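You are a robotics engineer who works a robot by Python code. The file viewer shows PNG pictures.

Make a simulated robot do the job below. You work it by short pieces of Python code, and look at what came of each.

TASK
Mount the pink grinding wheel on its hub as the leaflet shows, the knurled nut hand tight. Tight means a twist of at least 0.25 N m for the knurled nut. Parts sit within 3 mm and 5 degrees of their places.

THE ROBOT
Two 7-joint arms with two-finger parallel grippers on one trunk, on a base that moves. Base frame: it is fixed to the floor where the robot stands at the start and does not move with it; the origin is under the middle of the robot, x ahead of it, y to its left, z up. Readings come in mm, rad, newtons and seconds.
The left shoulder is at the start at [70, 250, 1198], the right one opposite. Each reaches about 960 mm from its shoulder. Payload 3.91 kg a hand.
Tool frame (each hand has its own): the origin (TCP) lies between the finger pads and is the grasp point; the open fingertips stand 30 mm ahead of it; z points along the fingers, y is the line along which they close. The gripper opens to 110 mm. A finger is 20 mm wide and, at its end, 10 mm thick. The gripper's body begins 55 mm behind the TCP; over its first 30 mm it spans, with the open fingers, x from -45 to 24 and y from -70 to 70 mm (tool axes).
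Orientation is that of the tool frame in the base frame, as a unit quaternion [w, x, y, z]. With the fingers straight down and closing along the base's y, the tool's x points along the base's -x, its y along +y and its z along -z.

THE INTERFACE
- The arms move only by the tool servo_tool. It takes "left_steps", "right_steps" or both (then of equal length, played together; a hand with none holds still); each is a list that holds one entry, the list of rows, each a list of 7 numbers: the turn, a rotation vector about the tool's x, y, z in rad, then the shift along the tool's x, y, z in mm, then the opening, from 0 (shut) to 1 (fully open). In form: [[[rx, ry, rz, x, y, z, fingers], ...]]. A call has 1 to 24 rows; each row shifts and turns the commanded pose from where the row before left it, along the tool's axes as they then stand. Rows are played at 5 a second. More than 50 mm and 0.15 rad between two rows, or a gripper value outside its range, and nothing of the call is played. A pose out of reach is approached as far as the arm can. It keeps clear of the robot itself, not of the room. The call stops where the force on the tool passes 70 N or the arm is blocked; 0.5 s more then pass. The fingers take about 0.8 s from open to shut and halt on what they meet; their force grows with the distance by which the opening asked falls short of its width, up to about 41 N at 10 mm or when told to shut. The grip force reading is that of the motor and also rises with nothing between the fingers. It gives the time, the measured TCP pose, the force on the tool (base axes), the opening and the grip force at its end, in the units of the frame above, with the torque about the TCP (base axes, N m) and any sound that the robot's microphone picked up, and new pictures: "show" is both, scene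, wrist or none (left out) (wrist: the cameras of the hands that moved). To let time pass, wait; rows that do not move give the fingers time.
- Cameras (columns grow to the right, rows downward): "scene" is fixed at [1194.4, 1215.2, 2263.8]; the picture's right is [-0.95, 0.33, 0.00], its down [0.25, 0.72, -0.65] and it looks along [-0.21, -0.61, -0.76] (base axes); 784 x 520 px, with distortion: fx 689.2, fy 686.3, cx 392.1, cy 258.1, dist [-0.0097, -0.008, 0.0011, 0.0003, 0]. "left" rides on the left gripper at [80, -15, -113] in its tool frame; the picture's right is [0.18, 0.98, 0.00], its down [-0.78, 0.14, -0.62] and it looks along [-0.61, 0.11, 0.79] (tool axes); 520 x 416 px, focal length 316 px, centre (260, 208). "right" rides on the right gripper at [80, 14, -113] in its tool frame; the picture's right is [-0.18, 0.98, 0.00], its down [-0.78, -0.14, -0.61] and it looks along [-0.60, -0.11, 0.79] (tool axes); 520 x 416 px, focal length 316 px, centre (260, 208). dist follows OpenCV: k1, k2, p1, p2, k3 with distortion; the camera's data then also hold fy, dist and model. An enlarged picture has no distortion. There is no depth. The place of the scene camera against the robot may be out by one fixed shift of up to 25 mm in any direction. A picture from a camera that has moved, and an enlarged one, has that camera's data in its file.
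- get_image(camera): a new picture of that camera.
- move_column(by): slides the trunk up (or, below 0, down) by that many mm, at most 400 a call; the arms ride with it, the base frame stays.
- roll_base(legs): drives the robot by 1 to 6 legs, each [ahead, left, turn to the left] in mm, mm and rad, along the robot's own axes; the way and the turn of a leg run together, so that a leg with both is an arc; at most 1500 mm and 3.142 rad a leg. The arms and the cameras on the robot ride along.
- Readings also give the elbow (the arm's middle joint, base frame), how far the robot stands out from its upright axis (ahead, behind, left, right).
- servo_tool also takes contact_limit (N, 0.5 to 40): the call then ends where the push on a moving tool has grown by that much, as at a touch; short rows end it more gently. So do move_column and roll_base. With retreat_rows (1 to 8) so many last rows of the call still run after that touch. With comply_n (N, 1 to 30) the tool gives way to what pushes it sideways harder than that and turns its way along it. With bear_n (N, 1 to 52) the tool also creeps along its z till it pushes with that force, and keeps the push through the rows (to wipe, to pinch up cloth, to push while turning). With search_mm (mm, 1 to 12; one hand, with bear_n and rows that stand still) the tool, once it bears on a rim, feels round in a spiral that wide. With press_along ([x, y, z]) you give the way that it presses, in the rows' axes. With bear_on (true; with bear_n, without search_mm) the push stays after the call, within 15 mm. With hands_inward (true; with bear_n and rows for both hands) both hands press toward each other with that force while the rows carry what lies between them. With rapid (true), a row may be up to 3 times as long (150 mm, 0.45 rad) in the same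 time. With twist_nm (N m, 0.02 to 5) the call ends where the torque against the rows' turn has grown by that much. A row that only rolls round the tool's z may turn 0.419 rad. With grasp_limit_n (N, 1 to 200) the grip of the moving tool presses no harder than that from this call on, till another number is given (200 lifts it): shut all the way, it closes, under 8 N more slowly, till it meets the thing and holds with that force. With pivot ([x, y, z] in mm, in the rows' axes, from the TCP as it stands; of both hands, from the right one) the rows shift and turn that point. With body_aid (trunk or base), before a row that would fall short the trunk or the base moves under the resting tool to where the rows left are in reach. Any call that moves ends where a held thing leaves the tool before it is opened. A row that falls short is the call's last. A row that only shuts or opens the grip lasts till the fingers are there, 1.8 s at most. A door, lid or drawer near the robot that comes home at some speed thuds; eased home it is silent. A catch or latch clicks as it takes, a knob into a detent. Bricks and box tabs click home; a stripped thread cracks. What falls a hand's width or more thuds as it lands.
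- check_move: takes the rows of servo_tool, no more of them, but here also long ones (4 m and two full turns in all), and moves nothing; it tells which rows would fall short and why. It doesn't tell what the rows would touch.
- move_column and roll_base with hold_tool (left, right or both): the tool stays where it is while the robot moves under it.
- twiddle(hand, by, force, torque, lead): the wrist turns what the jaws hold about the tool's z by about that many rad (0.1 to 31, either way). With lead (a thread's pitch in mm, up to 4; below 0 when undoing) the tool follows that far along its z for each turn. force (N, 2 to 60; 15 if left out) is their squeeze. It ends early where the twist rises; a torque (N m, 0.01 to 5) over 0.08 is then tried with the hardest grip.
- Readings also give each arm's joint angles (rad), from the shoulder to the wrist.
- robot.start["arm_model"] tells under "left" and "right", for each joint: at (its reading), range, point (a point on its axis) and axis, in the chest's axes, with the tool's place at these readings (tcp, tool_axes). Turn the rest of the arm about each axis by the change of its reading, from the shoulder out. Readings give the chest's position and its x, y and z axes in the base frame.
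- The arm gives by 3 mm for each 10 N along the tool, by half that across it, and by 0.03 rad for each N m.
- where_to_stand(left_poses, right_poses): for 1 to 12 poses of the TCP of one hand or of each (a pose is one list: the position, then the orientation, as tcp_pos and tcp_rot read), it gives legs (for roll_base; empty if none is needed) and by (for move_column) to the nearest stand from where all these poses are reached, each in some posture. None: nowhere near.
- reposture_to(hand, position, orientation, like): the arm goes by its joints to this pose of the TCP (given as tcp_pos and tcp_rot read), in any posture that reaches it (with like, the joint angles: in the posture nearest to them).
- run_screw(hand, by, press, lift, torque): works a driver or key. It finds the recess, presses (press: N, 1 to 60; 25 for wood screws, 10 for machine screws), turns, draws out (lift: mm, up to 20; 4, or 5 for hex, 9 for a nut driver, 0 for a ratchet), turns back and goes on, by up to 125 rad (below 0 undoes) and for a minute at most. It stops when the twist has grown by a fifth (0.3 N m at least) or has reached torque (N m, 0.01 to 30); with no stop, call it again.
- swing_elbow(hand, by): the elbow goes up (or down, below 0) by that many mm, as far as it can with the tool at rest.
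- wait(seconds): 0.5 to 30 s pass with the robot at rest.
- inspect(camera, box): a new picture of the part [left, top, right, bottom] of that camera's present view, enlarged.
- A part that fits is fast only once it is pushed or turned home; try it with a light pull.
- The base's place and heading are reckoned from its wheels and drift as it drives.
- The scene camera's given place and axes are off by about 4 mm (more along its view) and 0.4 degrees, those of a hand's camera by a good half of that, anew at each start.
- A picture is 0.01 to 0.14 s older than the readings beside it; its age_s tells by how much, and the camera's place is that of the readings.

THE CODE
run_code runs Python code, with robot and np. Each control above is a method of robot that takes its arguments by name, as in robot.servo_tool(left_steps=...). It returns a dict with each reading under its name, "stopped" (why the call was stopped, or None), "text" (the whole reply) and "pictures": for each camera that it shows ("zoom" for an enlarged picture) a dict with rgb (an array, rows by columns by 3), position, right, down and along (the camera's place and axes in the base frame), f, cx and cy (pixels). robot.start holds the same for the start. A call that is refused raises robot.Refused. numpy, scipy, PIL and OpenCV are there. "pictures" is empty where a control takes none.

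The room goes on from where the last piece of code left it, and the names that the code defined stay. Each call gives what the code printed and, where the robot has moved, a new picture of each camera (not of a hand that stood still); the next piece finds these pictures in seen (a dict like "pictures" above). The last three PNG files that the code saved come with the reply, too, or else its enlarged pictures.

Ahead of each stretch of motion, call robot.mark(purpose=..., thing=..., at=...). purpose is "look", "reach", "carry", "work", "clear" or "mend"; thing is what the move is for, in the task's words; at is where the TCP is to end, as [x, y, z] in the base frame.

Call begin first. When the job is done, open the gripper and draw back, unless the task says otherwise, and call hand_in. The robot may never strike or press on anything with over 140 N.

Request:
begin()

```text
The code runs in /workdir/runs/start0.
time: 0.0
left_tcp_pos: [535.1, 390.5, 1179.8]
left_tcp_rot: [0.0, -0.001, 1.0, -0.001]
left_ft_force: [-0.3, -0.2, -0.6]
left_ft_torque: [0.01, -0.06, 0.0]
left_finger_gap: 109.7
left_grip_force: 0.1
left_joint angles: [1.6, 1.094, -1.138, 1.798, 1.693, -2.011, 0.733]
left_elbow: [270.0, 595.8, 1211.2]
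right_tcp_pos: [560.1, -78.0, 1161.5]
right_tcp_rot: [0.0, 0.0, 1.0, 0.0]
right_ft_force: [-0.5, 0.3, 0.5]
right_ft_torque: [0.01, -0.02, 0.03]
right_finger_gap: 109.7
right_grip_force: 0.0
right_joint angles: [1.543, 0.417, -1.119, 1.707, -1.539, 2.011, -1.852]
right_elbow: [445.7, -396.7, 1196.9]
trunk travel left (down, up): [-633.0, 307.0]
robot x, y, heading: [0.5, -0.2, 0.001]
stands out: [609.0, 290.0, 679.0, 474.0]
chest position: [4.7, 0.9, 1198.3]
chest axes: [[1.0, 0.0, -0.004], [0.0, 1.0, -0.0011], [0.004, 0.0011, 1.0]]
at 0 s; pictures: scene, right, left
```

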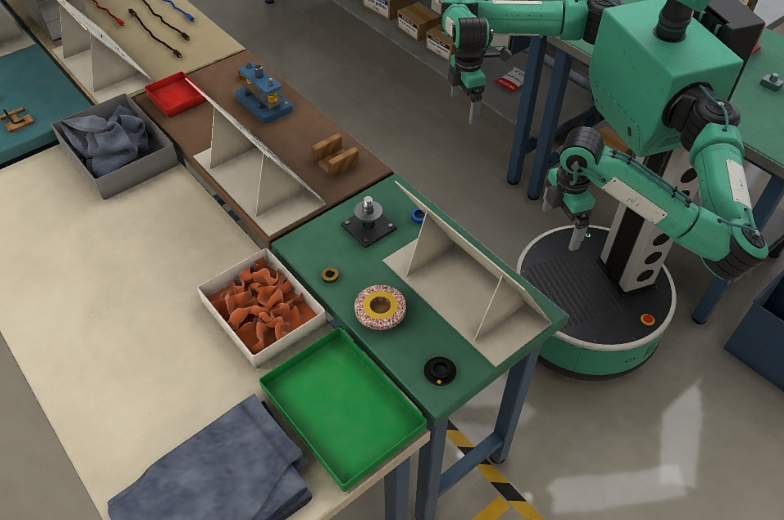

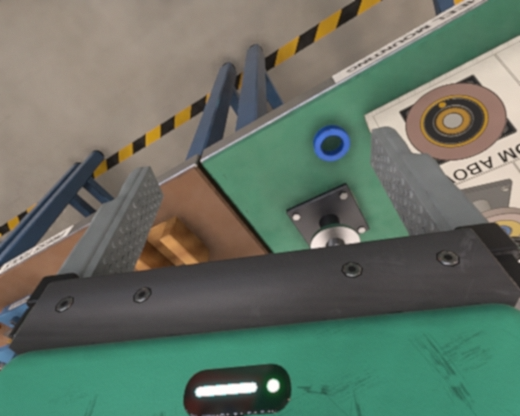

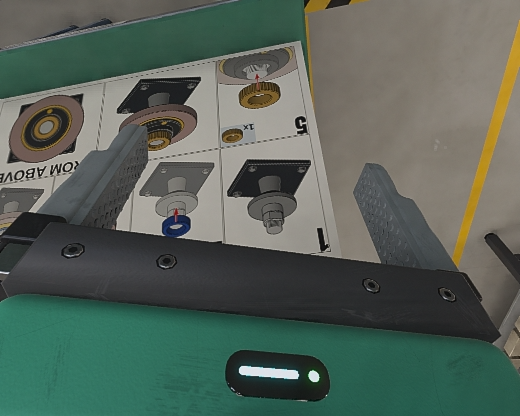

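```python
import cv2, json
from PIL import Image
print(robot.start.keys())
for k,v in robot.start['pictures'].items():
    print(k, {a:(b if a!='rgb' else b.shape) for a,b in v.items()})
print(robot.start['arm_model'])
def insp(cam, box, name, rot=False):
    r=robot.inspect(camera=cam, box=box)
    p=r['pictures']['zoom']
    im=p['rgb']
    Image.fromarray(im[::-1,::-1] if rot else im).save(name)
    print(name, im.shape, {a:b for a,b in p.items() if a!='rgb'})
    return p
z1=insp('left',[0,20,350,280],'l1.png',True)
z2=insp('right',[260,40,520,260],'r1.png',True)
z3=insp('scene',[290,170,500,400],'s1.png')
```

```text
dict_keys(['stopped', 'text', 'time', 'left_tcp_pos', 'left_tcp_rot', 'left_ft_force', 'left_ft_torque', 'left_finger_gap', 'left_grip_force', 'left_joint angles', 'left_elbow', 'right_tcp_pos', 'right_tcp_rot', 'right_ft_force', 'right_ft_torque', 'right_finger_gap', 'right_grip_force', 'right_joint angles', 'right_elbow', 'trunk travel left (down, up)', 'robot x, y, heading', 'stands out', 'chest position', 'chest axes', 'pictures', 'arm_model'])
scene {'position': array([1194.4, 1215.2, 2263.8]), 'right': array([-0.9455,  0.3257,  0.    ]), 'down': array([ 0.2487,  0.7219, -0.6457]), 'along': array([-0.2103, -0.6105, -0.7636]), 'f': 689.2, 'cx': 392.1, 'cy': 258.1, 'fy': 686.3, 'dist': array([-0.0097, -0.008 ,  0.0011,  0.0003,  0.    ]), 'model': 'radial', 'age_s': 0.059, 'rgb': (520, 784, 3)}
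right {'position': array([ 479.8,  -63.7, 1275. ]), 'right': array([1.783e-01, 9.840e-01, 1.000e-04]), 'down': array([ 0.7761, -0.1406,  0.6147]), 'along': array([ 0.6048, -0.1096, -0.7888]), 'f': 316.4, 'cx': 260.0, 'cy': 208.0, 'age_s': 0.048, 'rgb': (416, 520, 3)}
left {'position': array([ 454. ,  376.1, 1292.5]), 'right': array([-1.783e-01,  9.840e-01, -4.000e-04]), 'down': array([0.7764, 0.141 , 0.6143]), 'along': array([ 0.6045,  0.1092, -0.7891]), 'f': 316.4, 'cx': 260.0, 'cy': 208.0, 'age_s': 0.05, 'rgb': (416, 520, 3)}
{'left': {'at': [1.59959, 1.0945, -1.13813, 1.79699, 1.69297, -2.01132, 0.73304], 'range': [[-1.15192, 2.96706], [-0.40143, 2.56563], [-2.56563, 2.56563], [0.03491, 2.51327], [-2.86234, 2.86234], [-2.00713, 2.00713], [-3.00197, 3.00197]], 'point': [[65.2, 173.1, 0.8], [65.2, 248.7, 0.9], [120.2, 355.3, 2.8], [264.4, 595.8, 16.2], [356.2, 539.6, 69.4], [524.6, 387.2, 177.7], [525.0, 387.3, 122.7]], 'axis': [[0.0, -1.0, -0.0011], [-0.0328, -0.0011, 0.9995], [-0.4583, -0.8887, -0.016], [0.4022, -0.1913, -0.8953], [-0.6696, 0.6055, -0.4302], [-0.6688, -0.7435, -0.0055], [-0.0068, -0.0012, 1.0]], 'slides': [False, False, False, False, False, False, False], 'tcp': [525.9, 387.5, -12.3], 'tool_axes': [[-1.0, -0.0004, -0.0068], [-0.0004, 1.0, 0.0012], [0.0068, 0.0012, -1.0]]}, 'right': {'at': [1.54217, 0.41766, -1.11858, 1.70658, -1.53903, 2.00992, -1.85232], 'range': [[-1.15192, 2.96706], [-0.40143, 2.56563], [-2.56563, 2.56563], [0.03491, 2.51327], [-2.86234, 2.86234], [-2.00713, 2.00713], [-3.00197, 3.00197]], 'point': [[65.2, -175.7, 0.4], [65.2, -251.3, 0.3], [174.9, -300.0, -2.4], [438.2, -397.1, -0.3], [486.8, -300.1, 51.1], [549.3, -81.4, 158.7], [549.7, -81.4, 103.7]], 'axis': [[0.0, -1.0, -0.0011], [-0.0246, 0.0011, -0.9997], [0.9138, -0.4056, -0.023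], [-0.1551, -0.4004, 0.9031], [0.2484, 0.869, 0.4279], [-0.9606, 0.2778, -0.0065], [0.0071, 0.0011, -1.0]], 'slides': [False, False, False, False, False, False, False], 'tcp': [550.6, -81.2, -31.2], 'tool_axes': [[-1.0, -0.0001, -0.0071], [-0.0001, 1.0, 0.0011], [0.0071, 0.0011, -1.0]]}}
l1.png (416, 520, 3) {'position': array([ 454. ,  376.1, 1292.5]), 'right': array([-1.783e-01,  9.840e-01, -4.000e-04]), 'down': array([0.7764, 0.141 , 0.6143]), 'along': array([ 0.6045,  0.1092, -0.7891]), 'f': 470.0, 'cx': 386.3, 'cy': 294.2, 'age_s': 0.05}
r1.png (416, 520, 3) {'position': array([ 479.8,  -63.7, 1275. ]), 'right': array([1.783e-01, 9.840e-01, 1.000e-04]), 'down': array([ 0.7761, -0.1406,  0.6147]), 'along': array([ 0.6048, -0.1096, -0.7888]), 'f': 598.2, 'cx': 28.4, 'cy': 317.7, 'age_s': 0.048}
s1.png (521, 784, 3) {'position': array([1194.4, 1215.2, 2263.8]), 'right': array([-0.9455,  0.3257,  0.    ]), 'down': array([ 0.2487,  0.7219, -0.6457]), 'along': array([-0.2103, -0.6105, -0.7636]), 'f': 1552.9, 'cx': 385.4, 'cy': 199.4, 'age_s': 0.059}
at 0 s; pictures: l1.png, r1.png, s1.png
```

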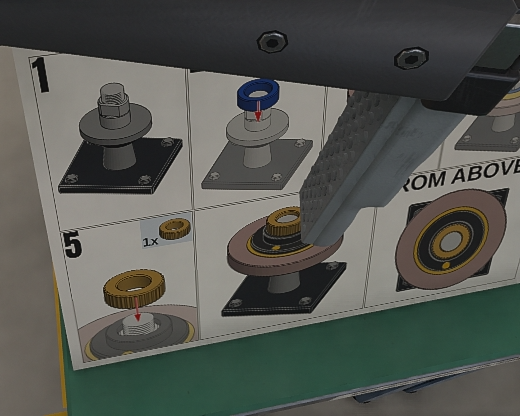

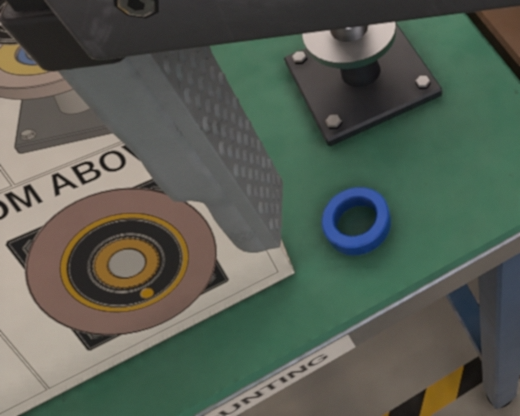

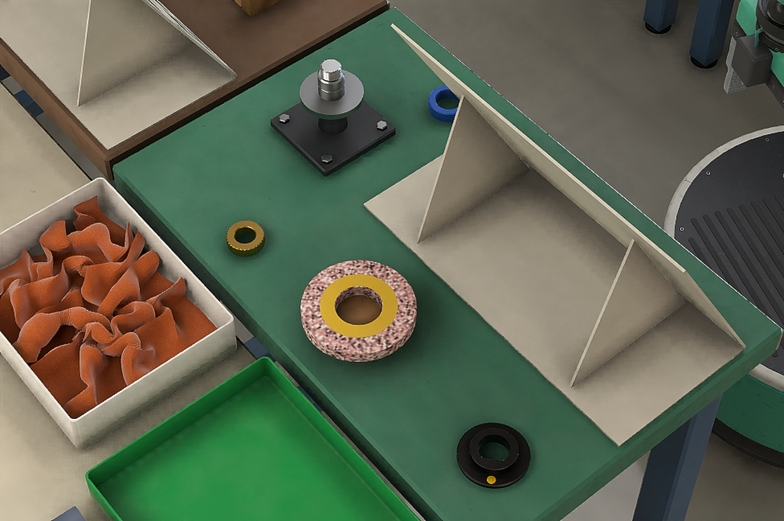

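```python
zh=insp('scene',[325,180,435,255],'a.png')
zw=insp('scene',[310,260,420,335],'b.png')
zf=insp('scene',[400,340,480,400],'c.png')
```

```text
a.png (521, 784, 3) {'position': array([1194.4, 1215.2, 2263.8]), 'right': array([-0.9455,  0.3257,  0.    ]), 'down': array([ 0.2487,  0.7219, -0.6457]), 'along': array([-0.2103, -0.6105, -0.7636]), 'f': 4761.8, 'cx': 475.5, 'cy': 542.0, 'age_s': 0.059}
b.png (521, 784, 3) {'position': array([1194.4, 1215.2, 2263.8]), 'right': array([-0.9455,  0.3257,  0.    ]), 'down': array([ 0.2487,  0.7219, -0.6457]), 'along': array([-0.2103, -0.6105, -0.7636]), 'f': 4761.8, 'cx': 579.3, 'cy': -13.1, 'age_s': 0.059}
c.png (521, 784, 3) {'position': array([1194.4, 1215.2, 2263.8]), 'right': array([-0.9455,  0.3257,  0.    ]), 'down': array([ 0.2487,  0.7219, -0.6457]), 'along': array([-0.2103, -0.6105, -0.7636]), 'f': 5955.5, 'cx': -21.9, 'cy': -710.7, 'age_s': 0.059}
at 0 s; pictures: a.png, b.png, c.png
```

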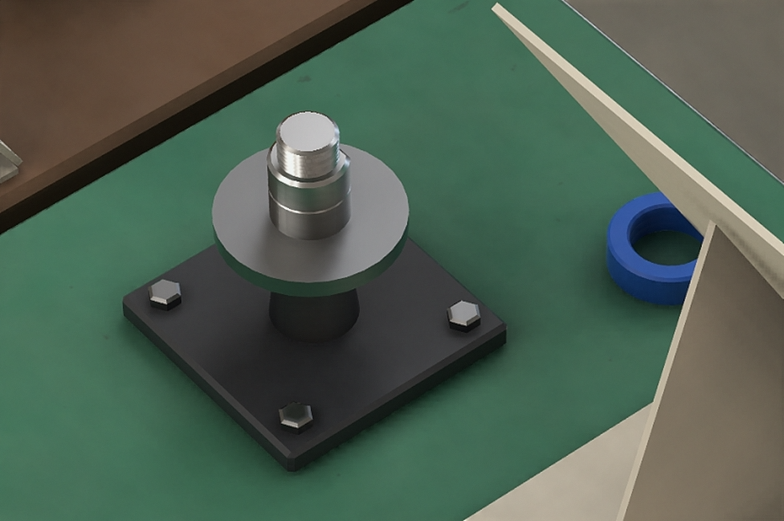

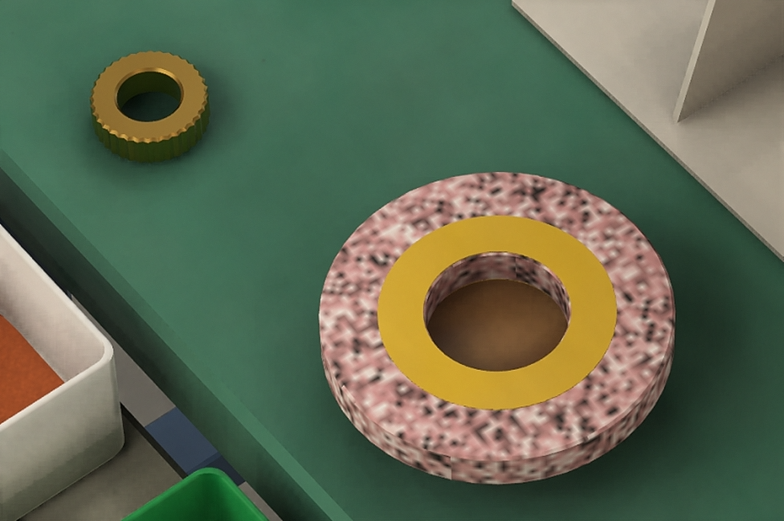

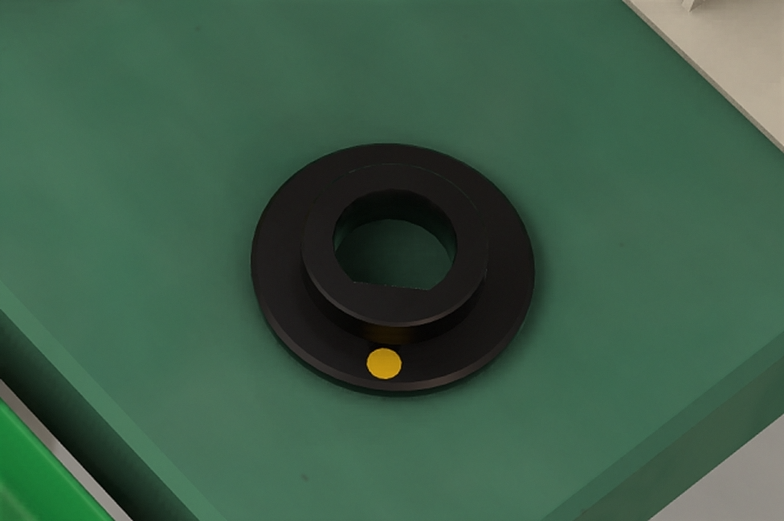

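```python
from scipy.spatial.transform import Rotation as Rot
np.set_printoptions(precision=2, suppress=True)
def ray(p,u,v):
    f=p['f']; fy=p.get('fy',f)
    if 'dist' in p and p['dist'] is not None:
        K=np.array([[f,0,p['cx']],[0,fy,p['cy']],[0,0,1.]])
        x,y=cv2.undistortPoints(np.array([[[u,v]]],float),K,np.array(p['dist'],float))[0,0]
    else:
        x=(u-p['cx'])/f; y=(v-p['cy'])/fy
    d=np.array(p['along'])+x*np.array(p['right'])+y*np.array(p['down'])
    return np.array(p['position'],float), d/np.linalg.norm(d)
def onz(p,u,v,z):
    o,d=ray(p,u,v); return o+d*(z-o[2])/d[2]
def tri(*obs):
    A=np.zeros((3,3));b=np.zeros(3);rs=[]
    for p,u,v in obs:
        o,d=ray(p,u,v);M=np.eye(3)-np.outer(d,d);A+=M;b+=M@o;rs.append((o,M))
    X=np.linalg.solve(A,b)
    return X,[round(float(np.linalg.norm(M@(X-o))),1) for o,M in rs]
def proj(p,X):
    X=np.atleast_2d(X)-np.array(p['position'])
    z=X@np.array(p['along']); x=X@np.array(p['right'])/z; y=X@np.array(p['down'])/z
    if 'dist' in p and p['dist'] is not None:
        k1,k2,p1,p2,k3=p['dist']; r2=x*x+y*y; s=1+k1*r2+k2*r2*r2
        x,y=x*s+2*p1*x*y+p2*(r2+2*x*x), y*s+p1*(r2+2*y*y)+2*p2*x*y
    return np.stack([p['cx']+p['f']*x,p['cy']+p.get('fy',p['f'])*y],1)
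S0=robot.start['pictures']['scene'];R0=robot.start['pictures']['right'];L0=robot.start['pictures']['left']
zr=insp('right',[270,115,390,255],'a.png')
zr2=insp('right',[360,40,520,200],'b.png')
zl2=insp('left',[0,60,160,200],'c.png')
```

```text
a.png (416, 520, 3) {'position': array([ 479.8,  -63.7, 1275. ]), 'right': array([0.18, 0.98, 0.  ]), 'down': array([ 0.78, -0.14,  0.61]), 'along': array([ 0.6 , -0.11, -0.79]), 'f': 940.0, 'cx': 52.0, 'cy': 276.3, 'age_s': 0.048}
b.png (416, 520, 3) {'position': array([ 479.8,  -63.7, 1275. ]), 'right': array([0.18, 0.98, 0.  ]), 'down': array([ 0.78, -0.14,  0.61]), 'along': array([ 0.6 , -0.11, -0.79]), 'f': 822.5, 'cx': -156.0, 'cy': 436.8, 'age_s': 0.048}
c.png (416, 520, 3) {'position': array([ 454. ,  376.1, 1292.5]), 'right': array([-0.18,  0.98, -0.  ]), 'down': array([0.78, 0.14, 0.61]), 'along': array([ 0.6 ,  0.11, -0.79]), 'f': 940.0, 'cx': 772.6, 'cy': 439.8, 'age_s': 0.05}
at 0 s; pictures: a.png, b.png, c.png
```

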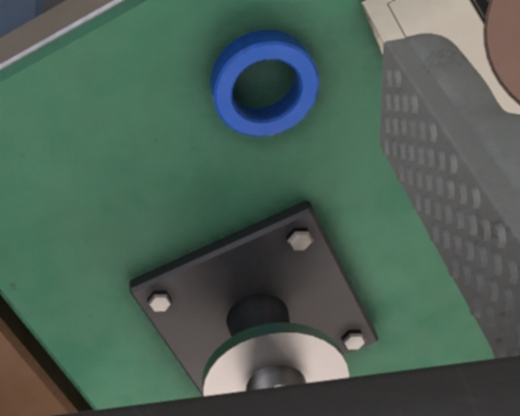

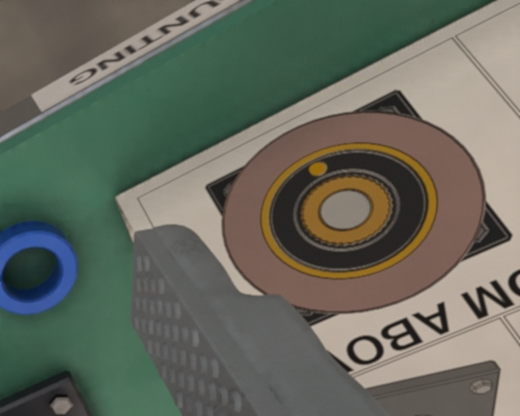

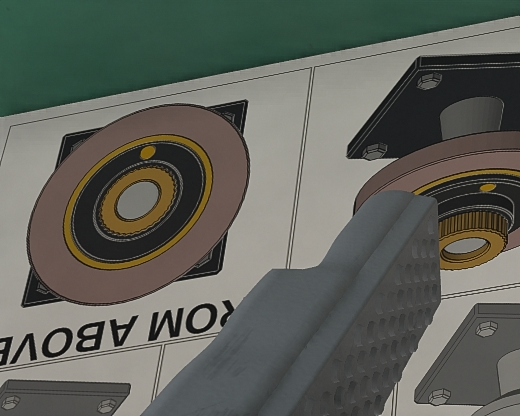

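```python
print(tri((zr,300,239),(zh,464,313)))
print(tri((zr,354,341),(zh,296,413)))
print('bush',tri((zr,265,90),(zh,668,236)))
print('leaflet corner low right',tri((zr2,116,197),(zl2,-20,120)))
print('from above centre',tri((zr2,345,210),(zl2,138,200)))
print('dot',tri((zr2,318,169),(zl2,148,152)))
print('frame corner',tri((zr2,137,198),(zl2,10,125)))
print('frame corner2',tri((zr2,454,38),(zl2,311,67)))
```

```text
(array([779.02,   7.44, 889.01]), [4.7, 4.7])
(array([856.95,  35.6 , 887.25]), [5.4, 5.4])
bush (array([689.68,  -5.9 , 891.  ]), [3.0, 3.0])
leaflet corner low right (array([665.46,  45.46, 863.34]), [0.4, 0.4])
from above centre (array([668.3 , 136.97, 910.52]), [1.3, 1.3])
dot (array([656.16, 132.69, 888.46]), [1.3, 1.3])
frame corner (array([667.62,  56.55, 861.45]), [1.4, 1.4])
frame corner2 (array([615.25, 197.05, 862.81]), [1.3, 1.3])
at 0 s; pictures: none, as the robot has not moved
```

```python
za=insp('scene',[505,275,595,335],'a.png')
zb=insp('left',[250,0,350,80],'b.png')
zc=insp('right',[160,110,290,260],'c.png')
```

```text
a.png (521, 784, 3) {'position': array([1194.4, 1215.2, 2263.8]), 'right': array([-0.95,  0.33,  0.  ]), 'down': array([ 0.25,  0.72, -0.65]), 'along': array([-0.21, -0.61, -0.76]), 'f': 5947.4, 'cx': -971.3, 'cy': -146.0, 'age_s': 0.059}
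b.png (416, 520, 3) {'position': array([ 454. ,  376.1, 1292.5]), 'right': array([-0.18,  0.98, -0.  ]), 'down': array([0.78, 0.14, 0.61]), 'along': array([ 0.6 ,  0.11, -0.79]), 'f': 1645.0, 'cx': 52.0, 'cy': 1081.6, 'age_s': 0.05}
c.png (416, 520, 3) {'position': array([ 479.8,  -63.7, 1275. ]), 'right': array([0.18, 0.98, 0.  ]), 'down': array([ 0.78, -0.14,  0.61]), 'along': array([ 0.6 , -0.11, -0.79]), 'f': 877.4, 'cx': 357.1, 'cy': 271.8, 'age_s': 0.048}
at 0 s; pictures: a.png, b.png, c.png
```

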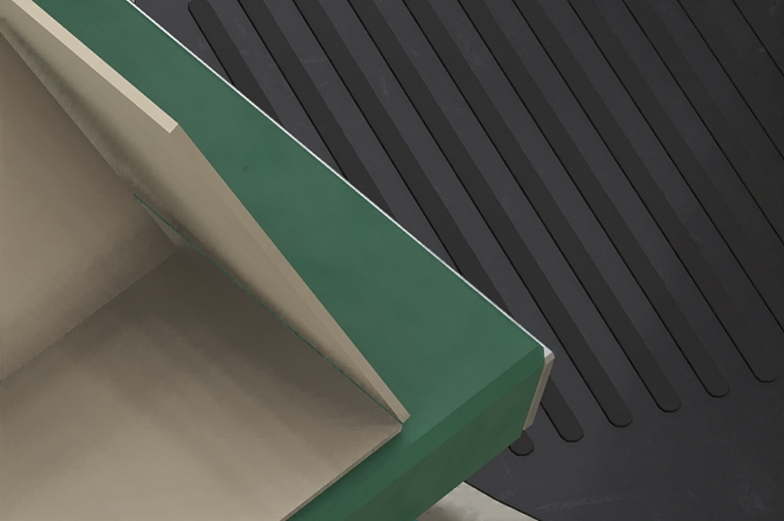

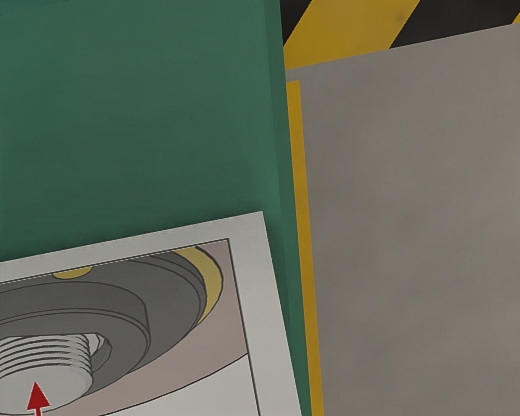

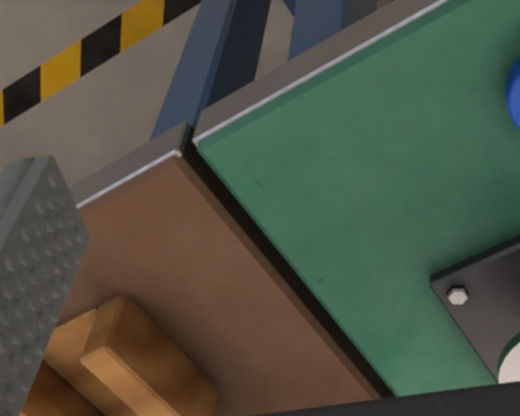

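```python
zd=insp('scene',[255,160,415,265],'a.png')
ze=insp('scene',[345,190,393,226],'b.png')
zg=insp('left',[130,130,350,270],'c.png',True)
```

```text
a.png (521, 784, 3) {'position': array([1194.4, 1215.2, 2263.8]), 'right': array([-0.95,  0.33,  0.  ]), 'down': array([ 0.25,  0.72, -0.65]), 'along': array([-0.21, -0.61, -0.76]), 'f': 3374.7, 'cx': 671.8, 'cy': 484.8, 'age_s': 0.059}
b.png (521, 784, 3) {'position': array([1194.4, 1215.2, 2263.8]), 'right': array([-0.95,  0.33,  0.  ]), 'down': array([ 0.25,  0.72, -0.65]), 'along': array([-0.21, -0.61, -0.76]), 'f': 9912.3, 'cx': 724.1, 'cy': 984.3, 'age_s': 0.059}
c.png (416, 520, 3) {'position': array([ 454. ,  376.1, 1292.5]), 'right': array([-0.18,  0.98, -0.  ]), 'down': array([0.78, 0.14, 0.61]), 'along': array([ 0.6 ,  0.11, -0.79]), 'f': 747.7, 'cx': 307.3, 'cy': 226.9, 'age_s': 0.05}
at 0 s; pictures: a.png, b.png, c.png
```

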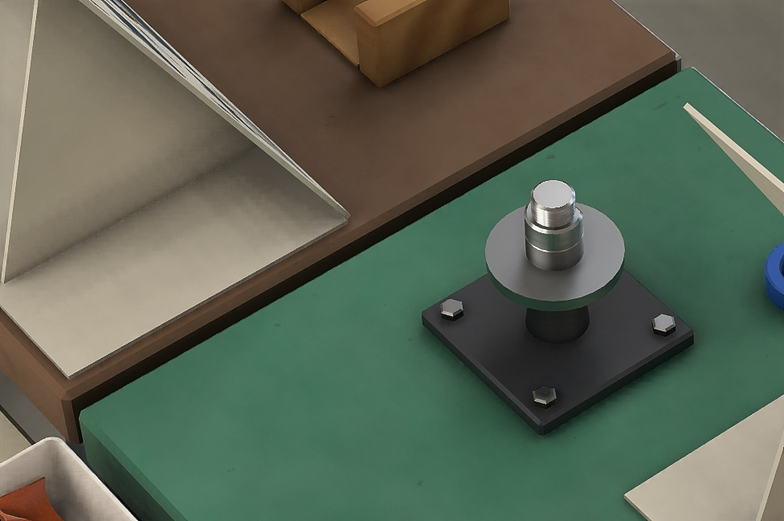

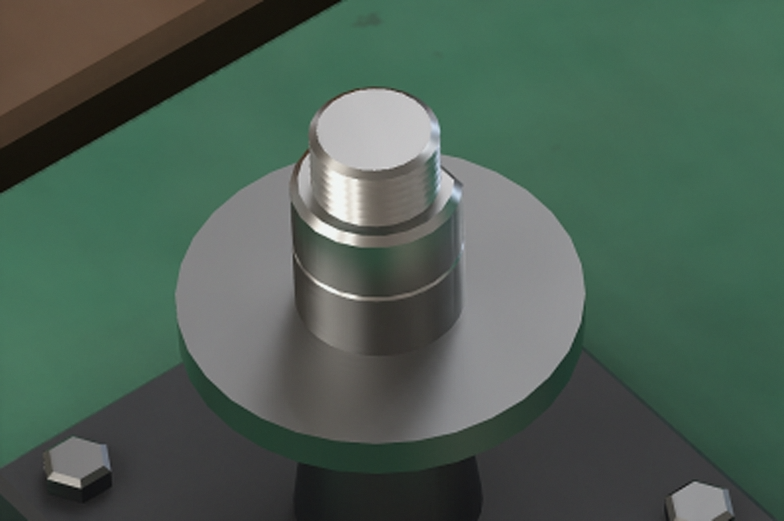

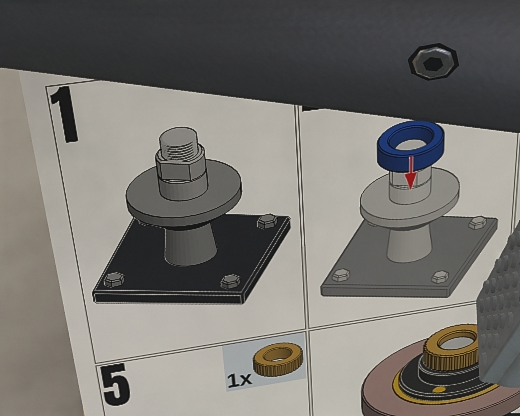

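```python
from scipy.optimize import least_squares
def sh(p,s):
    q=dict(p); q['position']=np.array(p['position'])+s; return q
pairs=[((zr,300,239),(zh,464,313)),((zr,354,341),(zh,296,413)),((zr,265,90),(zh,668,236)),
       ((zb,262,211),(za,409,417)),((zc,178,153),(zd,677,56)),((zc,198,146),(zd,692,68))]
def res(s):
    out=[]
    P=[]
    for a,b in pairs:
        X,r=tri(a,(sh(b[0],s),b[1],b[2]))
        o,d=ray(*a); out+=list((np.eye(3)-np.outer(d,d))@(X-o)); P.append(X)
    out+=list(s/15)
    out.append((P[3][2]-P[5][2]-4)/2)
    return np.array(out)
sol=least_squares(res,np.zeros(3),diff_step=None,x_scale=10); print(sol.x)
for a,b in pairs: print(tri(a,b),tri(a,(sh(b[0],sol.x),b[1],b[2])))
# fingertips in the scene camera
for h in ['left','right']:
    P=np.array(robot.start[h+'_tcp_pos'])
    print(h,proj(S0,[P+[0,60,-30],P+[0,-60,-30]]))
zi=insp('scene',[530,180,610,260],'a.png')
zj=insp('scene',[430,60,500,135],'b.png')
```

```text
[  5.1    4.   -26.48]
(array([779.02,   7.44, 889.01]), [4.7, 4.7]) (array([788.96,  13.71, 870.27]), [0.1, 0.1])
(array([856.95,  35.6 , 887.25]), [5.4, 5.4]) (array([867.25,  42.85, 870.86]), [0.1, 0.1])
(array([689.68,  -5.9 , 891.  ]), [3.0, 3.0]) (array([698.53,  -0.61, 869.24]), [0.3, 0.3])
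(array([515.97, 435.02, 885.45]), [0.6, 0.6]) (array([520.4 , 438.74, 858.09]), [0.3, 0.3])
(array([ 696.87, -202.82,  877.76]), [7.5, 7.5]) (array([ 704.81, -205.5 ,  852.66]), [0.8, 0.8])
(array([ 692.79, -189.66,  879.59]), [6.3, 6.3]) (array([ 700.77, -191.96,  854.47]), [0.2, 0.2])
left [[569.18 259.71]
 [543.1  220.77]]
right [[470.02 134.03]
 [452.12 106.49]]
a.png (521, 784, 3) {'position': array([1194.4, 1215.2, 2263.8]), 'right': array([-0.95,  0.33,  0.  ]), 'down': array([ 0.25,  0.72, -0.65]), 'along': array([-0.21, -0.61, -0.76]), 'f': 4456.0, 'cx': -759.3, 'cy': 508.2, 'age_s': 0.059}
b.png (521, 784, 3) {'position': array([1194.4, 1215.2, 2263.8]), 'right': array([-0.95,  0.33,  0.  ]), 'down': array([ 0.25,  0.72, -0.65]), 'along': array([-0.21, -0.61, -0.76]), 'f': 4746.3, 'cx': -110.8, 'cy': 1372.7, 'age_s': 0.059}
at 0 s; pictures: a.png, b.png
```

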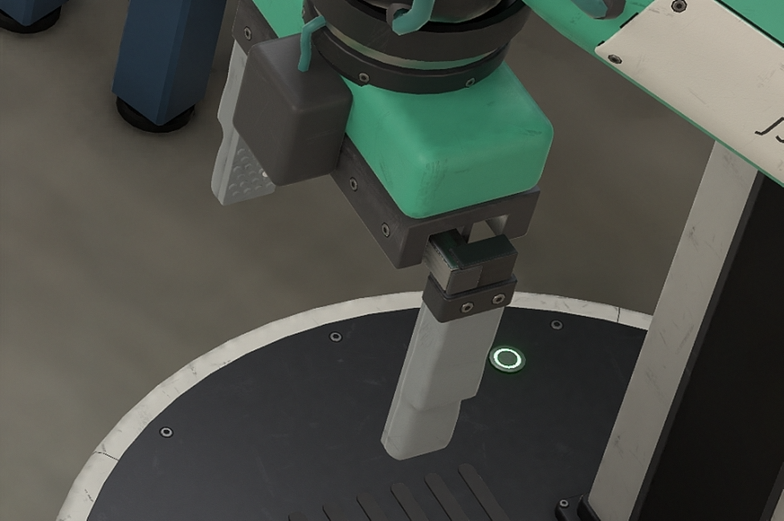

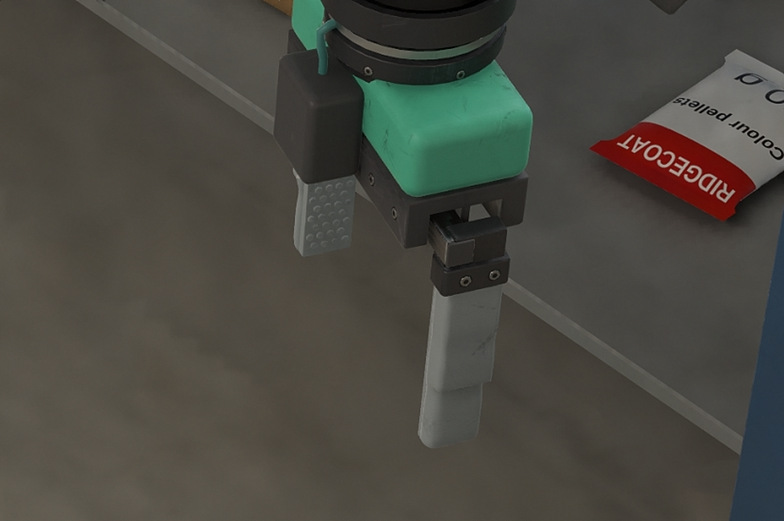

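```python
PL=np.array(robot.start['left_tcp_pos']);PR=np.array(robot.start['right_tcp_pos'])
known=[(PL+[0,65,-30],(zi,419,455)),(PL+[0,-55,-30],(zi,247,198)),(PR+[0,65,-30],(zj,451,445)),(PR+[0,-55,-30],(zj,328,252))]
def sh(p,s):
    q=dict(p); q['position']=np.array(p['position'])+s[:3]
    if len(s)>3:
        R=Rot.from_rotvec(np.array(s[3:6])/1000)
        for k in ['right','down','along']: q[k]=R.apply(p[k])
    return q
def res(s):
    out=[];P=[]
    for a,b in pairs:
        X,r=tri(a,(sh(b[0],s),b[1],b[2]))
        o,d=ray(*a); out+=list((np.eye(3)-np.outer(d,d))@(X-o)/1.5); P.append(X)
    for X,b in known:
        o,d=ray(sh(b[0],s),b[1],b[2]); out+=list((np.eye(3)-np.outer(d,d))@(X-o))
    out+=list(s[:3]/15)+list(s[3:]/5)
    out.append((P[3][2]-P[5][2]-4)/4)
    return np.array(out)
sol=least_squares(res,np.zeros(6),x_scale=10); SS=sol.x; print(SS, sol.fun)
for a,b in pairs: print(tri(a,(sh(b[0],SS),b[1],b[2])))
def sc(p,u,v,z): return onz(sh(p,SS),u,v,z)
```

```text
[  2.75   6.12 -19.47   3.68  -4.03   1.84] [-0.04  0.04 -0.02 -0.07  0.08 -0.05 -0.09  0.07 -0.04 -0.27  0.24 -0.01
  0.05 -0.06  0.05 -0.3   0.38 -0.27 -0.14 -0.44  0.39 -0.09  0.55 -0.39
 -0.37 -0.02  0.23  0.37  0.18 -0.43  0.18  0.41 -1.3   0.74 -0.81  0.37
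  0.07]
(array([792.66,  14.75, 865.25]), [0.1, 0.1])
(array([871.3 ,  44.16, 866.37]), [0.2, 0.2])
(array([701.67,   0.22, 863.56]), [0.2, 0.2])
(array([521.24, 439.9 , 851.28]), [0.5, 0.5])
(array([ 708.32, -207.48,  845.09]), [0.1, 0.1])
(array([ 704.23, -193.75,  846.99]), [0.8, 0.8])
at 0 s; pictures: none, as the robot has not moved
```

```python
TZ=850
def dia(p,a,b,z):
    A=sc(p,*a,z);B=sc(p,*b,z);return (A+B)/2,np.linalg.norm(A-B)
c1=sc(zh,464,313,865.5);c2=sc(zh,165,292,865.5);hub=(c1+c2)/2;print('hub',hub,c1,c2,sc(zh,296,413,865.5))
def zat(p,u,v,xy,shift=True):
    o,d=ray(sh(p,SS) if shift else p,u,v); t=((np.array(xy)-o[:2])@d[:2])/(d[:2]@d[:2]); return o+t*d
print('top',zat(ze,375,130,hub[:2]),'disc',zat(ze,380,295,hub[:2]),'collar top',zat(ze,377,176,hub[:2]),'line',zat(ze,378,238,hub[:2]))
print('disc',dia(ze,(175,297),(585,292),915),'collar',dia(ze,(293,290),(464,288),920),'thread',dia(ze,(309,136),(441,134),960))
print('bush',dia(zh,(608,240),(728,236),865))
print('nut',dia(zw,(91,99),(209,95),863), dia(zw,(117,97),(183,95),863))
print('wheel',dia(zw,(319,318),(675,312),885), dia(zw,(423,312),(571,310),885))
print('flange',dia(zf,(251,265),(535,270),856), dia(zf,(302,243),(489,248),868),dia(zf,(333,241),(458,243),868))
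# leaflet
A=np.array([521.2,439.9,851]);B=onz(zr2,116,197,851);print('leaflet low',A,B)
t=(A-B)/np.linalg.norm(A-B);n=np.array([t[1],-t[0],0]);print(t,n,np.degrees(np.arctan2(n[1],n[0])))
def onplane(p,u,v,P,N):
    o,d=ray(p,u,v);return o+d*((P-o)@N)/(d@N)
print('top left',onplane(sh(za,SS),177,124,A,t),'top right',onplane(sh(zd,SS),687,103,B,t))
print('base back right',sc(zd,624,496,852))
print('table',sc(za,545,350,850),sc(zd,82,410,850),sc(S0,437,420,850))
```

```text
hub [846.71  -9.55 865.5 ] [792.69  15.06 865.5 ] [900.74 -34.16 865.5 ] [871.01  43.6  865.5 ]
top [846.43  -9.47 960.64] disc [846.77  -9.56 917.46] collar top [846.41  -9.46 948.75] line [846.7   -9.54 932.56]
disc (array([846.07, -11.96, 915.  ]), np.float64(76.15674029828673)) collar (array([847.23,  -8.76, 920.  ]), np.float64(31.65924982159174)) thread (array([846.64,  -8.86, 960.  ]), np.float64(24.032009155717326))
bush (array([702.45,   2.69, 865.  ]), np.float64(47.988702964277714))
nut (array([993.77, 124.23, 863.  ]), np.float64(43.754291291229364)) (array([993.65, 123.77, 863.  ]), np.float64(24.47907810321211))
wheel (array([907.91, 276.3 , 885.  ]), np.float64(125.33310799064202)) (array([907.38, 274.64, 885.  ]), np.float64(52.13821475134251))
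flange (array([829.59, 478.92, 856.  ]), np.float64(75.83173527640695)) (array([829.68, 479.31, 868.  ]), np.float64(49.62500907614927)) (array([829.28, 478.32, 868.  ]), np.float64(33.19390777327362))
leaflet low [521.2 439.9 851. ] [671.43  48.78 851.  ]
[-0.36  0.93  0.  ] [0.93 0.36 0.  ] 21.012358395154852
top left [ 661.5   493.79 1114.14] top right [ 809.12  101.67 1115.82]
base back right [849.65 116.09 852.  ]
table [472.78 431.43 850.  ] [1111.31  -40.92  850.  ] [880.15 589.59 850.  ]
at 0 s; pictures: none, as the robot has not moved
```

```python
def Rq(q): return Rot.from_quat([q[1],q[2],q[3],q[0]])
def qR(R):
    q=R.as_quat(); return [q[3],q[0],q[1],q[2]]
def intool(p,pos,rot):
    R=Rq(rot).inv(); q=dict(p)
    q['position']=R.apply(np.array(p['position'])-np.array(pos))
    for k in ['right','down','along']: q[k]=R.apply(p[k])
    return q
zk=insp('left',[330,150,490,300],'a.png')
zm=insp('left',[10,110,170,250],'b.png')
print(intool(zk,PL,robot.start['left_tcp_rot'])['position'])
zn=insp('scene',[330,265,450,365],'c.png')
im=zn['rgb'].astype(float); Image.fromarray(np.clip((im-30)*2.8,0,255).astype(np.uint8)).save('c.png')
T=intool(sh(zi,SS),PL,robot.start['left_tcp_rot'])
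for nm,uv in dict(a=(397,268),b=(533,233)).items(): print(nm,onz(T,*uv,-55))
for nm,uv in dict(g1=(412,217),g2=(545,182),r1=(406,226),r2=(541,190)).items(): print(nm,onz(T,*uv,-78))
```

```text
a.png (416, 520, 3) {'position': array([ 454. ,  376.1, 1292.5]), 'right': array([-0.18,  0.98, -0.  ]), 'down': array([0.78, 0.14, 0.61]), 'along': array([ 0.6 ,  0.11, -0.79]), 'f': 877.4, 'cx': -156.0, 'cy': 160.9, 'age_s': 0.05}
b.png (416, 520, 3) {'position': array([ 454. ,  376.1, 1292.5]), 'right': array([-0.18,  0.98, -0.  ]), 'down': array([0.78, 0.14, 0.61]), 'along': array([ 0.6 ,  0.11, -0.79]), 'f': 940.0, 'cx': 765.1, 'cy': 291.2, 'age_s': 0.05}
[  81.13  -14.46 -112.67]
c.png (521, 784, 3) {'position': array([1194.4, 1215.2, 2263.8]), 'right': array([-0.95,  0.33,  0.  ]), 'down': array([ 0.25,  0.72, -0.65]), 'along': array([-0.21, -0.61, -0.76]), 'f': 3571.4, 'cx': 403.0, 'cy': -35.8, 'age_s': 0.059}
a [-21.33  54.83 -55.  ]
b [ 25.82  55.45 -55.  ]
g1 [-21.37  54.98 -78.  ]
g2 [ 24.4   55.18 -78.  ]
r1 [-24.93  57.75 -78.  ]
r2 [ 21.53  57.78 -78.  ]
at 0 s; pictures: a.png, b.png, c.png
```

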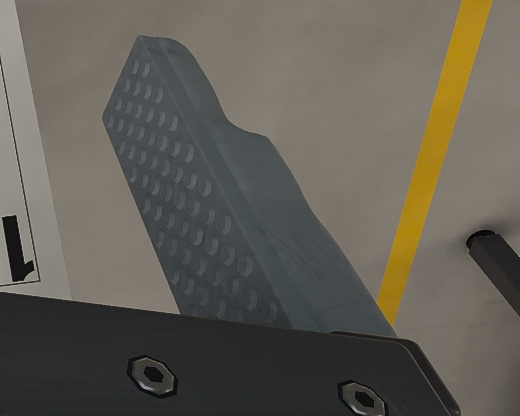

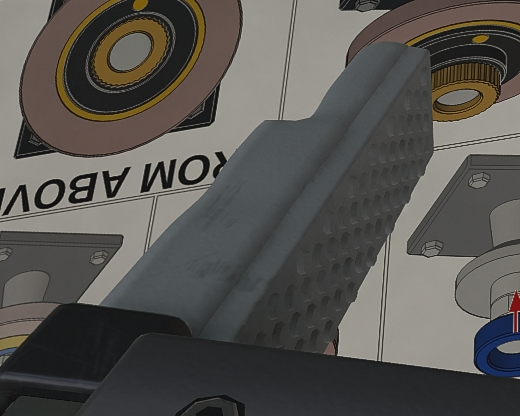

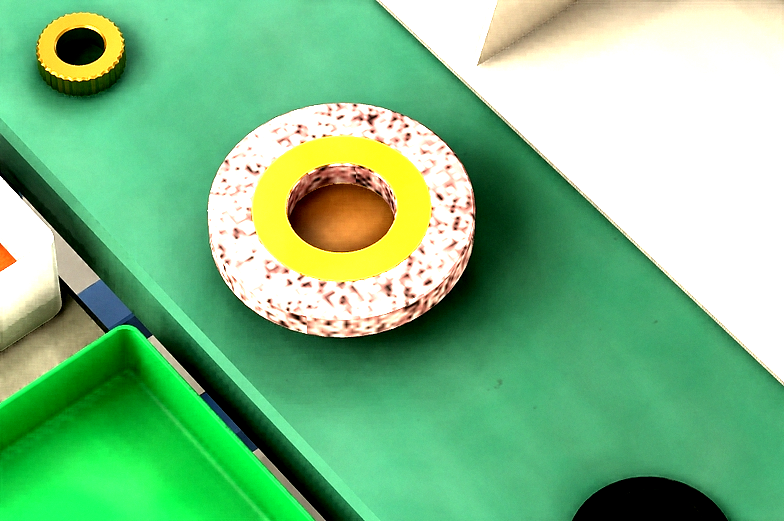

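```python
T=intool(zk,PL,robot.start['left_tcp_rot'])
ex=np.array([1.,0,0]);ey=np.array([0,1.,0]);ez=np.array([0,0,1.])
for uv in [(139,36),(102,119),(181,315),(287,329)]: print('inner',uv,onplane(T,*uv,np.array([0,54.85,0]),ey))
for uv in [(139,36),(176,39),(193,55),(229,121),(268,137),(312,208),(394,333)]: print('side',uv,onplane(T,*uv,np.array([10,0,0]),ex),onplane(T,*uv,np.array([12,0,0]),ex))
T=intool(zm,PL,robot.start['left_tcp_rot'])
for uv in [(429,50),(433,151),(322,353),(232,342)]: print('inner',uv,onplane(T,*uv,np.array([0,-54.85,0]),ey))
for uv in [(429,50),(380,42),(358,52),(313,117),(265,121),(103,305)]: print('side',uv,onplane(T,*uv,np.array([10,0,0]),ex),onplane(T,*uv,np.array([12,0,0]),ex))
```

```text
inner (139, 36) [ 9.51 54.85 31.58]
inner (102, 119) [-9.97 54.85 31.77]
inner (181, 315) [-10.05  54.85 -20.56]
inner (287, 329) [  8.37  54.85 -39.27]
side (139, 36) [10.   54.37 30.58] [12.   52.44 26.56]
side (176, 39) [10.   62.08 31.82] [12.   59.93 27.76]
side (193, 55) [10.   63.7  26.48] [12.   61.5  22.57]
side (229, 121) [10.   62.91  5.31] [12.   60.73  2.  ]
side (268, 137) [10.   68.53  2.21] [12.   66.2  -1.02]
side (312, 208) [ 10.    68.21 -15.44] [ 12.    65.89 -18.17]
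side (394, 333) [ 10.    68.46 -39.25] [ 12.    66.13 -41.32]
inner (429, 50) [ 13.04 -54.85  25.  ]
inner (433, 151) [ -4.88 -54.85  24.82]
inner (322, 353) [ -5.28 -54.85 -25.05]
inner (232, 342) [ 12.78 -54.85 -43.42]
side (429, 50) [ 10.   -56.65  31.13] [ 12.   -55.46  27.09]
side (380, 42) [ 10.   -64.34  31.15] [ 12.   -62.94  27.1 ]
side (358, 52) [ 10.   -66.24  26.51] [ 12.   -64.78  22.59]
side (313, 117) [ 10.   -65.24   5.12] [ 12.   -63.81   1.81]
side (265, 121) [ 10.   -70.45   2.2 ] [ 12.   -68.88  -1.03]
side (103, 305) [ 10.   -70.36 -37.64] [ 12.   -68.78 -39.75]
at 0 s; pictures: none, as the robot has not moved
```

```python
AM=robot.start['arm_model']
def fk(h,q):
    m=AM[h]; R=np.eye(3); p=np.zeros(3); pts=[]
    for i in range(7):
        a=np.array(m['axis'][i]);a=a/np.linalg.norm(a); c=np.array(m['point'][i])
        pts.append(R@c+p)
        Ri=Rot.from_rotvec(a*(q[i]-m['at'][i])).as_matrix()
        p=p+R@(c-Ri@c); R=R@Ri
    return R@np.array(m['tcp'])+p, R@np.array(m['tool_axes']).T, np.array(pts)
TH=np.arctan2(n[1],n[0])
def W(a,b,z): return a*n+b*t+z*ez
def NT(P): return np.array([P@n,P@t,P[2]])
def down(yaw): return Rot.from_euler('z',yaw)*Rot.from_quat([0,1,0,0])
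LP=np.array([[644+150*s,tt,851+264*s] for s in np.linspace(0,1,16) for tt in np.linspace(-195,224,43)])
def segd(P,a,b):
    u=np.clip((P-a)@(b-a)/((b-a)@(b-a)),0,1); return np.linalg.norm(P-a-u[:,None]*(b-a),axis=1).min()
def ik(h,chest,P,yaw,swivel,q0=None):
    # table frame, robot facing n
    m=AM[h]; lo,hi=np.array(m['range']).T
    Rt=down(yaw).as_matrix(); sg=1 if h=='left' else -1
    def f(q):
        p,R,pts=fk(h,q)
        d=pts[5]-pts[1];d/=np.linalg.norm(d); up=ez-d*d[2];up/=np.linalg.norm(up); out=np.cross(up,d)*sg
        e=pts[3]-pts[1]; sw=np.arctan2(e@up,e@out)
        return np.r_[(p+chest-P),300*Rot.from_matrix(R@Rt.T).as_rotvec(),30*(sw-swivel)]
    q0=np.clip(m['at'] if q0 is None else q0,lo+.01,hi-.01)
    s=least_squares(f,q0,bounds=(lo,hi)); pts=fk(h,s.x)[2]+chest
    return s.x,np.linalg.norm(s.fun[:6]),s.fun[6]/30,segd(LP,pts[3],pts[5]),pts[3]
tg=dict(bush=([657,-249,883],45),hub=([787,-312,950],45),wheel=([946,-111,915],180),wheel2=([903,-68,915],90),wheel3=([916,-98,915],135),wheelhub=([744,-312,965],90),flange=([946,150,888],50),flange2=([946,150,888],-40),nut=([972,-240,882],0),over=([946,0,1180],0))
for chest in [np.array([255,100,1400.])]:
  for sw in [0,40]:
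    print(chest,sw)
    for k,(P,y) in tg.items():
        q,e,se,cl,el=ik('right',chest,np.array(P),np.radians(y),np.radians(sw))
        print('  ',k,q,round(e,1),round(se,2),'clear',round(cl),el.round())
```

```text
[ 255.  100. 1400.] 0
   bush [ 0.67  1.1  -1.41  1.91 -2.2   1.12 -3.  ] 1.1 0.12 clear 112 [ 446. -499. 1246.]
   hub [ 1.69  0.89 -2.51  1.71 -1.72  0.73 -3.  ] 29.1 0.71 clear 103 [ 582. -454. 1415.]
   wheel [ 1.12  0.12 -2.57  0.1  -2.86 -1.22 -3.  ] 292.5 -0.0 clear 29 [ 672. -187. 1212.]
   wheel2 [ 1.61  0.26 -2.57  1.53 -1.94  0.55 -3.  ] 98.5 0.86 clear 7 [ 710. -243. 1400.]
   wheel3 [ 1.49  0.41 -2.57  1.42 -2.86  0.12 -3.  ] 174.9 0.88 clear 7 [ 689. -301. 1357.]
   wheelhub [ 1.64  0.91 -2.57  1.97 -2.4   0.75 -3.  ] 116.4 0.72 clear 118 [ 576. -460. 1403.]
   flange [ 1.22 -0.08 -1.95  0.76 -1.65  1.05 -3.  ] 39.7 0.2 clear 48 [ 691.  -99. 1259.]
   flange2 [ 1.12 -0.24 -1.76  0.34 -1.65  1.14 -1.8 ] 0.0 -0.0 clear 41 [ 665.  -35. 1233.]
   nut [ 1.08  0.46 -1.5   0.72 -1.75  1.14 -2.87] 0.0 0.0 clear 88 [ 644. -312. 1229.]
   over [ 1.53  0.37 -1.58  1.27 -1.6   1.53 -2.24] 0.0 -0.0 clear 263 [ 700. -277. 1384.]
[ 255.  100. 1400.] 40
   bush [ 1.48  0.93 -2.47  1.9  -2.09  0.7  -2.67] 0.0 0.0 clear 112 [ 568. -463. 1362.]
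   hub [ 1.72  0.86 -2.57  1.7  -1.69  0.69 -3.  ] 28.1 0.06 clear 103 [ 590. -446. 1424.]
   wheel [ 1.12  0.12 -2.57  0.1  -2.86 -1.22 -3.  ] 292.5 -0.01 clear 29 [ 672. -187. 1212.]
   wheel2 [ 1.61  0.26 -2.57  1.53 -1.94  0.55 -3.  ] 98.5 0.16 clear 7 [ 710. -243. 1400.]
   wheel3 [ 1.49  0.41 -2.57  1.41 -2.86  0.12 -3.  ] 174.9 0.18 clear 6 [ 689. -301. 1356.]
   wheelhub [ 1.64  0.91 -2.57  1.96 -2.4   0.75 -3.  ] 116.4 0.02 clear 118 [ 576. -459. 1402.]
   flange [ 1.29 -0.12 -2.14  0.77 -1.46  0.96 -3.  ] 39.9 -0.29 clear 55 [ 697.  -87. 1281.]
   flange2 [ 1.22 -0.3  -2.42  0.34 -0.95  1.03 -1.84] 0.0 -0.0 clear 53 [ 671.  -20. 1259.]
   nut [ 1.32  0.39 -2.27  0.72 -1.07  0.9  -2.91] 0.0 -0.0 clear 100 [ 681. -290. 1296.]
   over [ 1.91  0.23 -2.28  1.27 -1.01  1.12 -2.36] 0.0 -0.0 clear 297 [ 695. -227. 1520.]
at 0 s; pictures: none, as the robot has not moved
```

```python
def geo(S,P,sg,sw):
    Wr=np.array(P)+[0,0,190.]; d=Wr-S; L=np.linalg.norm(d); d/=L
    if L>768: return L,-1,None
    a=(400**2-370**2+L*L)/(2*L); r=np.sqrt(400**2-a*a)
    up=ez-d*d[2];up/=np.linalg.norm(up); out=np.cross(up,d)*sg
    E=S+a*d+r*(np.cos(sw)*out+np.sin(sw)*up)
    return L,segd(LP,E,Wr),E
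P_=dict(bush=[657,-249,883],hub=[787,-312,950],wheelN=[903,-68,915],wheelF=[989,-68,915],wheelR=[946,-111,915],wheelhub=[744,-312,965],flange=[946,150,888],flhub=[787,-312,970],nut=[972,-240,882])
for h,sg,S in [('R',-1,[340,-90,1440]),('L',1,[340,-90,1440]),('L',1,[340,100,1470]),('R',-1,[340,-400,1470]),('L',1,[340,200,1480]),('R',-1,[340,-300,1480])]:
    print(h,S)
    for k,P in P_.items():
        print('   ',k,round(geo(np.array(S,float),P,sg,0)[0]),[round(geo(np.array(S,float),P,sg,np.radians(s))[1]) for s in (-40,-20,0,20,45,70)])
for P,y in [([657,-249,883],90),([787,-312,950],90),([946,150,888],-44),([903,-68,915],90)]:
    print(ik('left',np.array([275,-150,1470.]),np.array(P),np.radians(y),0.3))
```

```text
R [340, -90, 1440]
    bush 510 [112, 112, 112, 112, 112, 112]
    hub 582 [120, 120, 120, 120, 120, 120]
    wheelN 655 [6, 25, 48, 69, 85, 92]
    wheelF 731 [40, 60, 82, 102, 122, 132]
    wheelR 693 [19, 39, 64, 86, 107, 118]
    wheelhub 542 [133, 133, 133, 133, 133, 133]
    flange 746 [23, 39, 55, 69, 81, 85]
    flhub 572 [126, 126, 126, 126, 126, 126]
    nut 747 [45, 59, 72, 82, 91, 96]
L [340, -90, 1440]
    bush 510 [112, 111, 110, 110, 112, 112]
    hub 582 [73, 68, 76, 91, 109, 119]
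    wheelN 655 [6, 24, 46, 66, 83, 91]
    wheelF 731 [39, 58, 80, 100, 120, 131]
    wheelR 693 [19, 41, 66, 89, 109, 118]
    wheelhub 542 [103, 97, 102, 113, 128, 133]
    flange 746 [15, 26, 39, 52, 68, 79]
    flhub 572 [79, 78, 90, 105, 120, 126]
    nut 747 [25, 41, 58, 74, 89, 96]
L [340, 100, 1470]
    bush 616 [110, 108, 108, 110, 112, 112]
    hub 692 [72, 73, 80, 92, 105, 114]
    wheelN 692 [20, 40, 60, 76, 87, 91]
    wheelF 763 [73, 81, 90, 98, 106, 110]
    wheelR 738 [45, 61, 78, 92, 104, 108]
    wheelhub 657 [100, 98, 104, 114, 126, 133]
    flange 723 [14, 30, 49, 68, 86, 97]
    flhub 682 [81, 84, 94, 105, 117, 124]
    nut 821 [-1, -1, -1, -1, -1, -1]
R [340, -400, 1470]
    bush 530 [112, 112, 112, 112, 112, 112]
    hub 563 [120, 120, 120, 120, 120, 120]
    wheelN 749 [38, 49, 59, 68, 74, 75]
    wheelF 815 [-1, -1, -1, -1, -1, -1]
    wheelR 764 [61, 67, 74, 80, 86, 88]
    wheelhub 520 [133, 133, 133, 133, 133, 133]
    flange 907 [-1, -1, -1, -1, -1, -1]
    flhub 551 [126, 126, 126, 126, 126, 126]
    nut 764 [109, 114, 118, 119, 119, 115]
L [340, 200, 1480]
    bush 684 [111, 110, 110, 112, 112, 112]
    hub 760 [90, 90, 92, 96, 101, 105]
    wheelN 728 [33, 47, 62, 74, 82, 84]
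    wheelF 796 [-1, -1, -1, -1, -1, -1]
    wheelR 778 [-1, -1, -1, -1, -1, -1]
    wheelhub 729 [109, 109, 112, 118, 125, 131]
    flange 729 [20, 37, 56, 73, 90, 98]
    flhub 751 [96, 98, 102, 106, 112, 117]
    nut 871 [-1, -1, -1, -1, -1, -1]
R [340, -300, 1480]
    bush 518 [112, 112, 112, 112, 112, 112]
    hub 562 [120, 120, 120, 120, 120, 120]
    wheelN 715 [29, 45, 62, 75, 84, 87]
    wheelF 785 [-1, -1, -1, -1, -1, -1]
    wheelR 737 [47, 62, 79, 93, 105, 110]
    wheelhub 519 [133, 133, 133, 133, 133, 133]
    flange 855 [-1, -1, -1, -1, -1, -1]
    flhub 550 [126, 126, 126, 126, 126, 126]
    nut 755 [95, 104, 111, 115, 117, 115]
(array([ 0.73,  0.06, -1.64,  1.38,  0.76, -1.34,  3.  ]), np.float64(7.388346856376224), np.float64(-0.8202647192446375), np.float64(103.36433971163656), array([ 606.85,  104.21, 1172.12]))
(array([ 1.25, -0.24, -2.14,  1.02,  1.55, -1.  ,  2.93]), np.float64(4.3120720414177036e-13), np.float64(-4.996003610813204e-16), np.float64(89.91322559061217), array([ 702.5 ,  -12.88, 1341.73]))
(array([ 1.1 ,  0.44, -1.85,  0.81,  1.58, -0.93, -0.35]), np.float64(4.561469305582261e-13), np.float64(-4.996003610813204e-16), np.float64(65.32817770726783), array([ 666.97,  253.55, 1298.73]))
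(array([ 1.2 ,  0.2 , -2.02,  1.02,  1.51, -0.95,  2.5 ]), np.float64(9.589055518652214e-12), np.float64(-2.384759056894836e-13), np.float64(74.1302324683085), array([ 706.88,  159.66, 1321.8 ]))
at 0 s; pictures: none, as the robot has not moved
```

```python
robot.mark(purpose="reach", thing="blue bush", at=[560,-78,1421])
r=robot.move_column(by=260); print(r['text'])
L1=robot.get_image(camera='left')['pictures']['left']; R1=robot.get_image(camera='right')['pictures']['right']
```

```text
time: 3.6
left_tcp_pos: [536.9, 390.3, 1439.7]
left_tcp_rot: [-0.001, -0.001, 1.0, -0.001]
left_ft_force: [-0.3, -0.7, -0.5]
left_ft_torque: [0.02, 0.03, 0.0]
left_finger_gap: 109.7
left_grip_force: 0.1
left_joint angles: [1.602, 1.094, -1.138, 1.798, 1.696, -2.012, 0.735]
left_elbow: [268.8, 601.2, 1471.4]
right_tcp_pos: [561.0, -78.7, 1420.9]
right_tcp_rot: [-0.001, 0.0, 1.0, 0.0]
right_ft_force: [-0.1, -0.2, 0.2]
right_ft_torque: [0.02, 0.0, -0.05]
right_finger_gap: 109.7
right_grip_force: 0.0
right_joint angles: [1.546, 0.419, -1.124, 1.707, -1.534, 2.007, -1.852]
right_elbow: [443.9, -396.3, 1457.8]
trunk travel left (down, up): [-893.0, 47.0]
robot x, y, heading: [0.5, -0.2, 0.001]
stands out: [610.0, 290.0, 680.0, 474.0]
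chest position: [5.5, 2.6, 1456.7]
chest axes: [[1.0, 0.0, -0.0043], [0.0, 1.0, -0.0012], [0.0043, 0.0012, 1.0]]
at 4 s; pictures: scene, right, left
```

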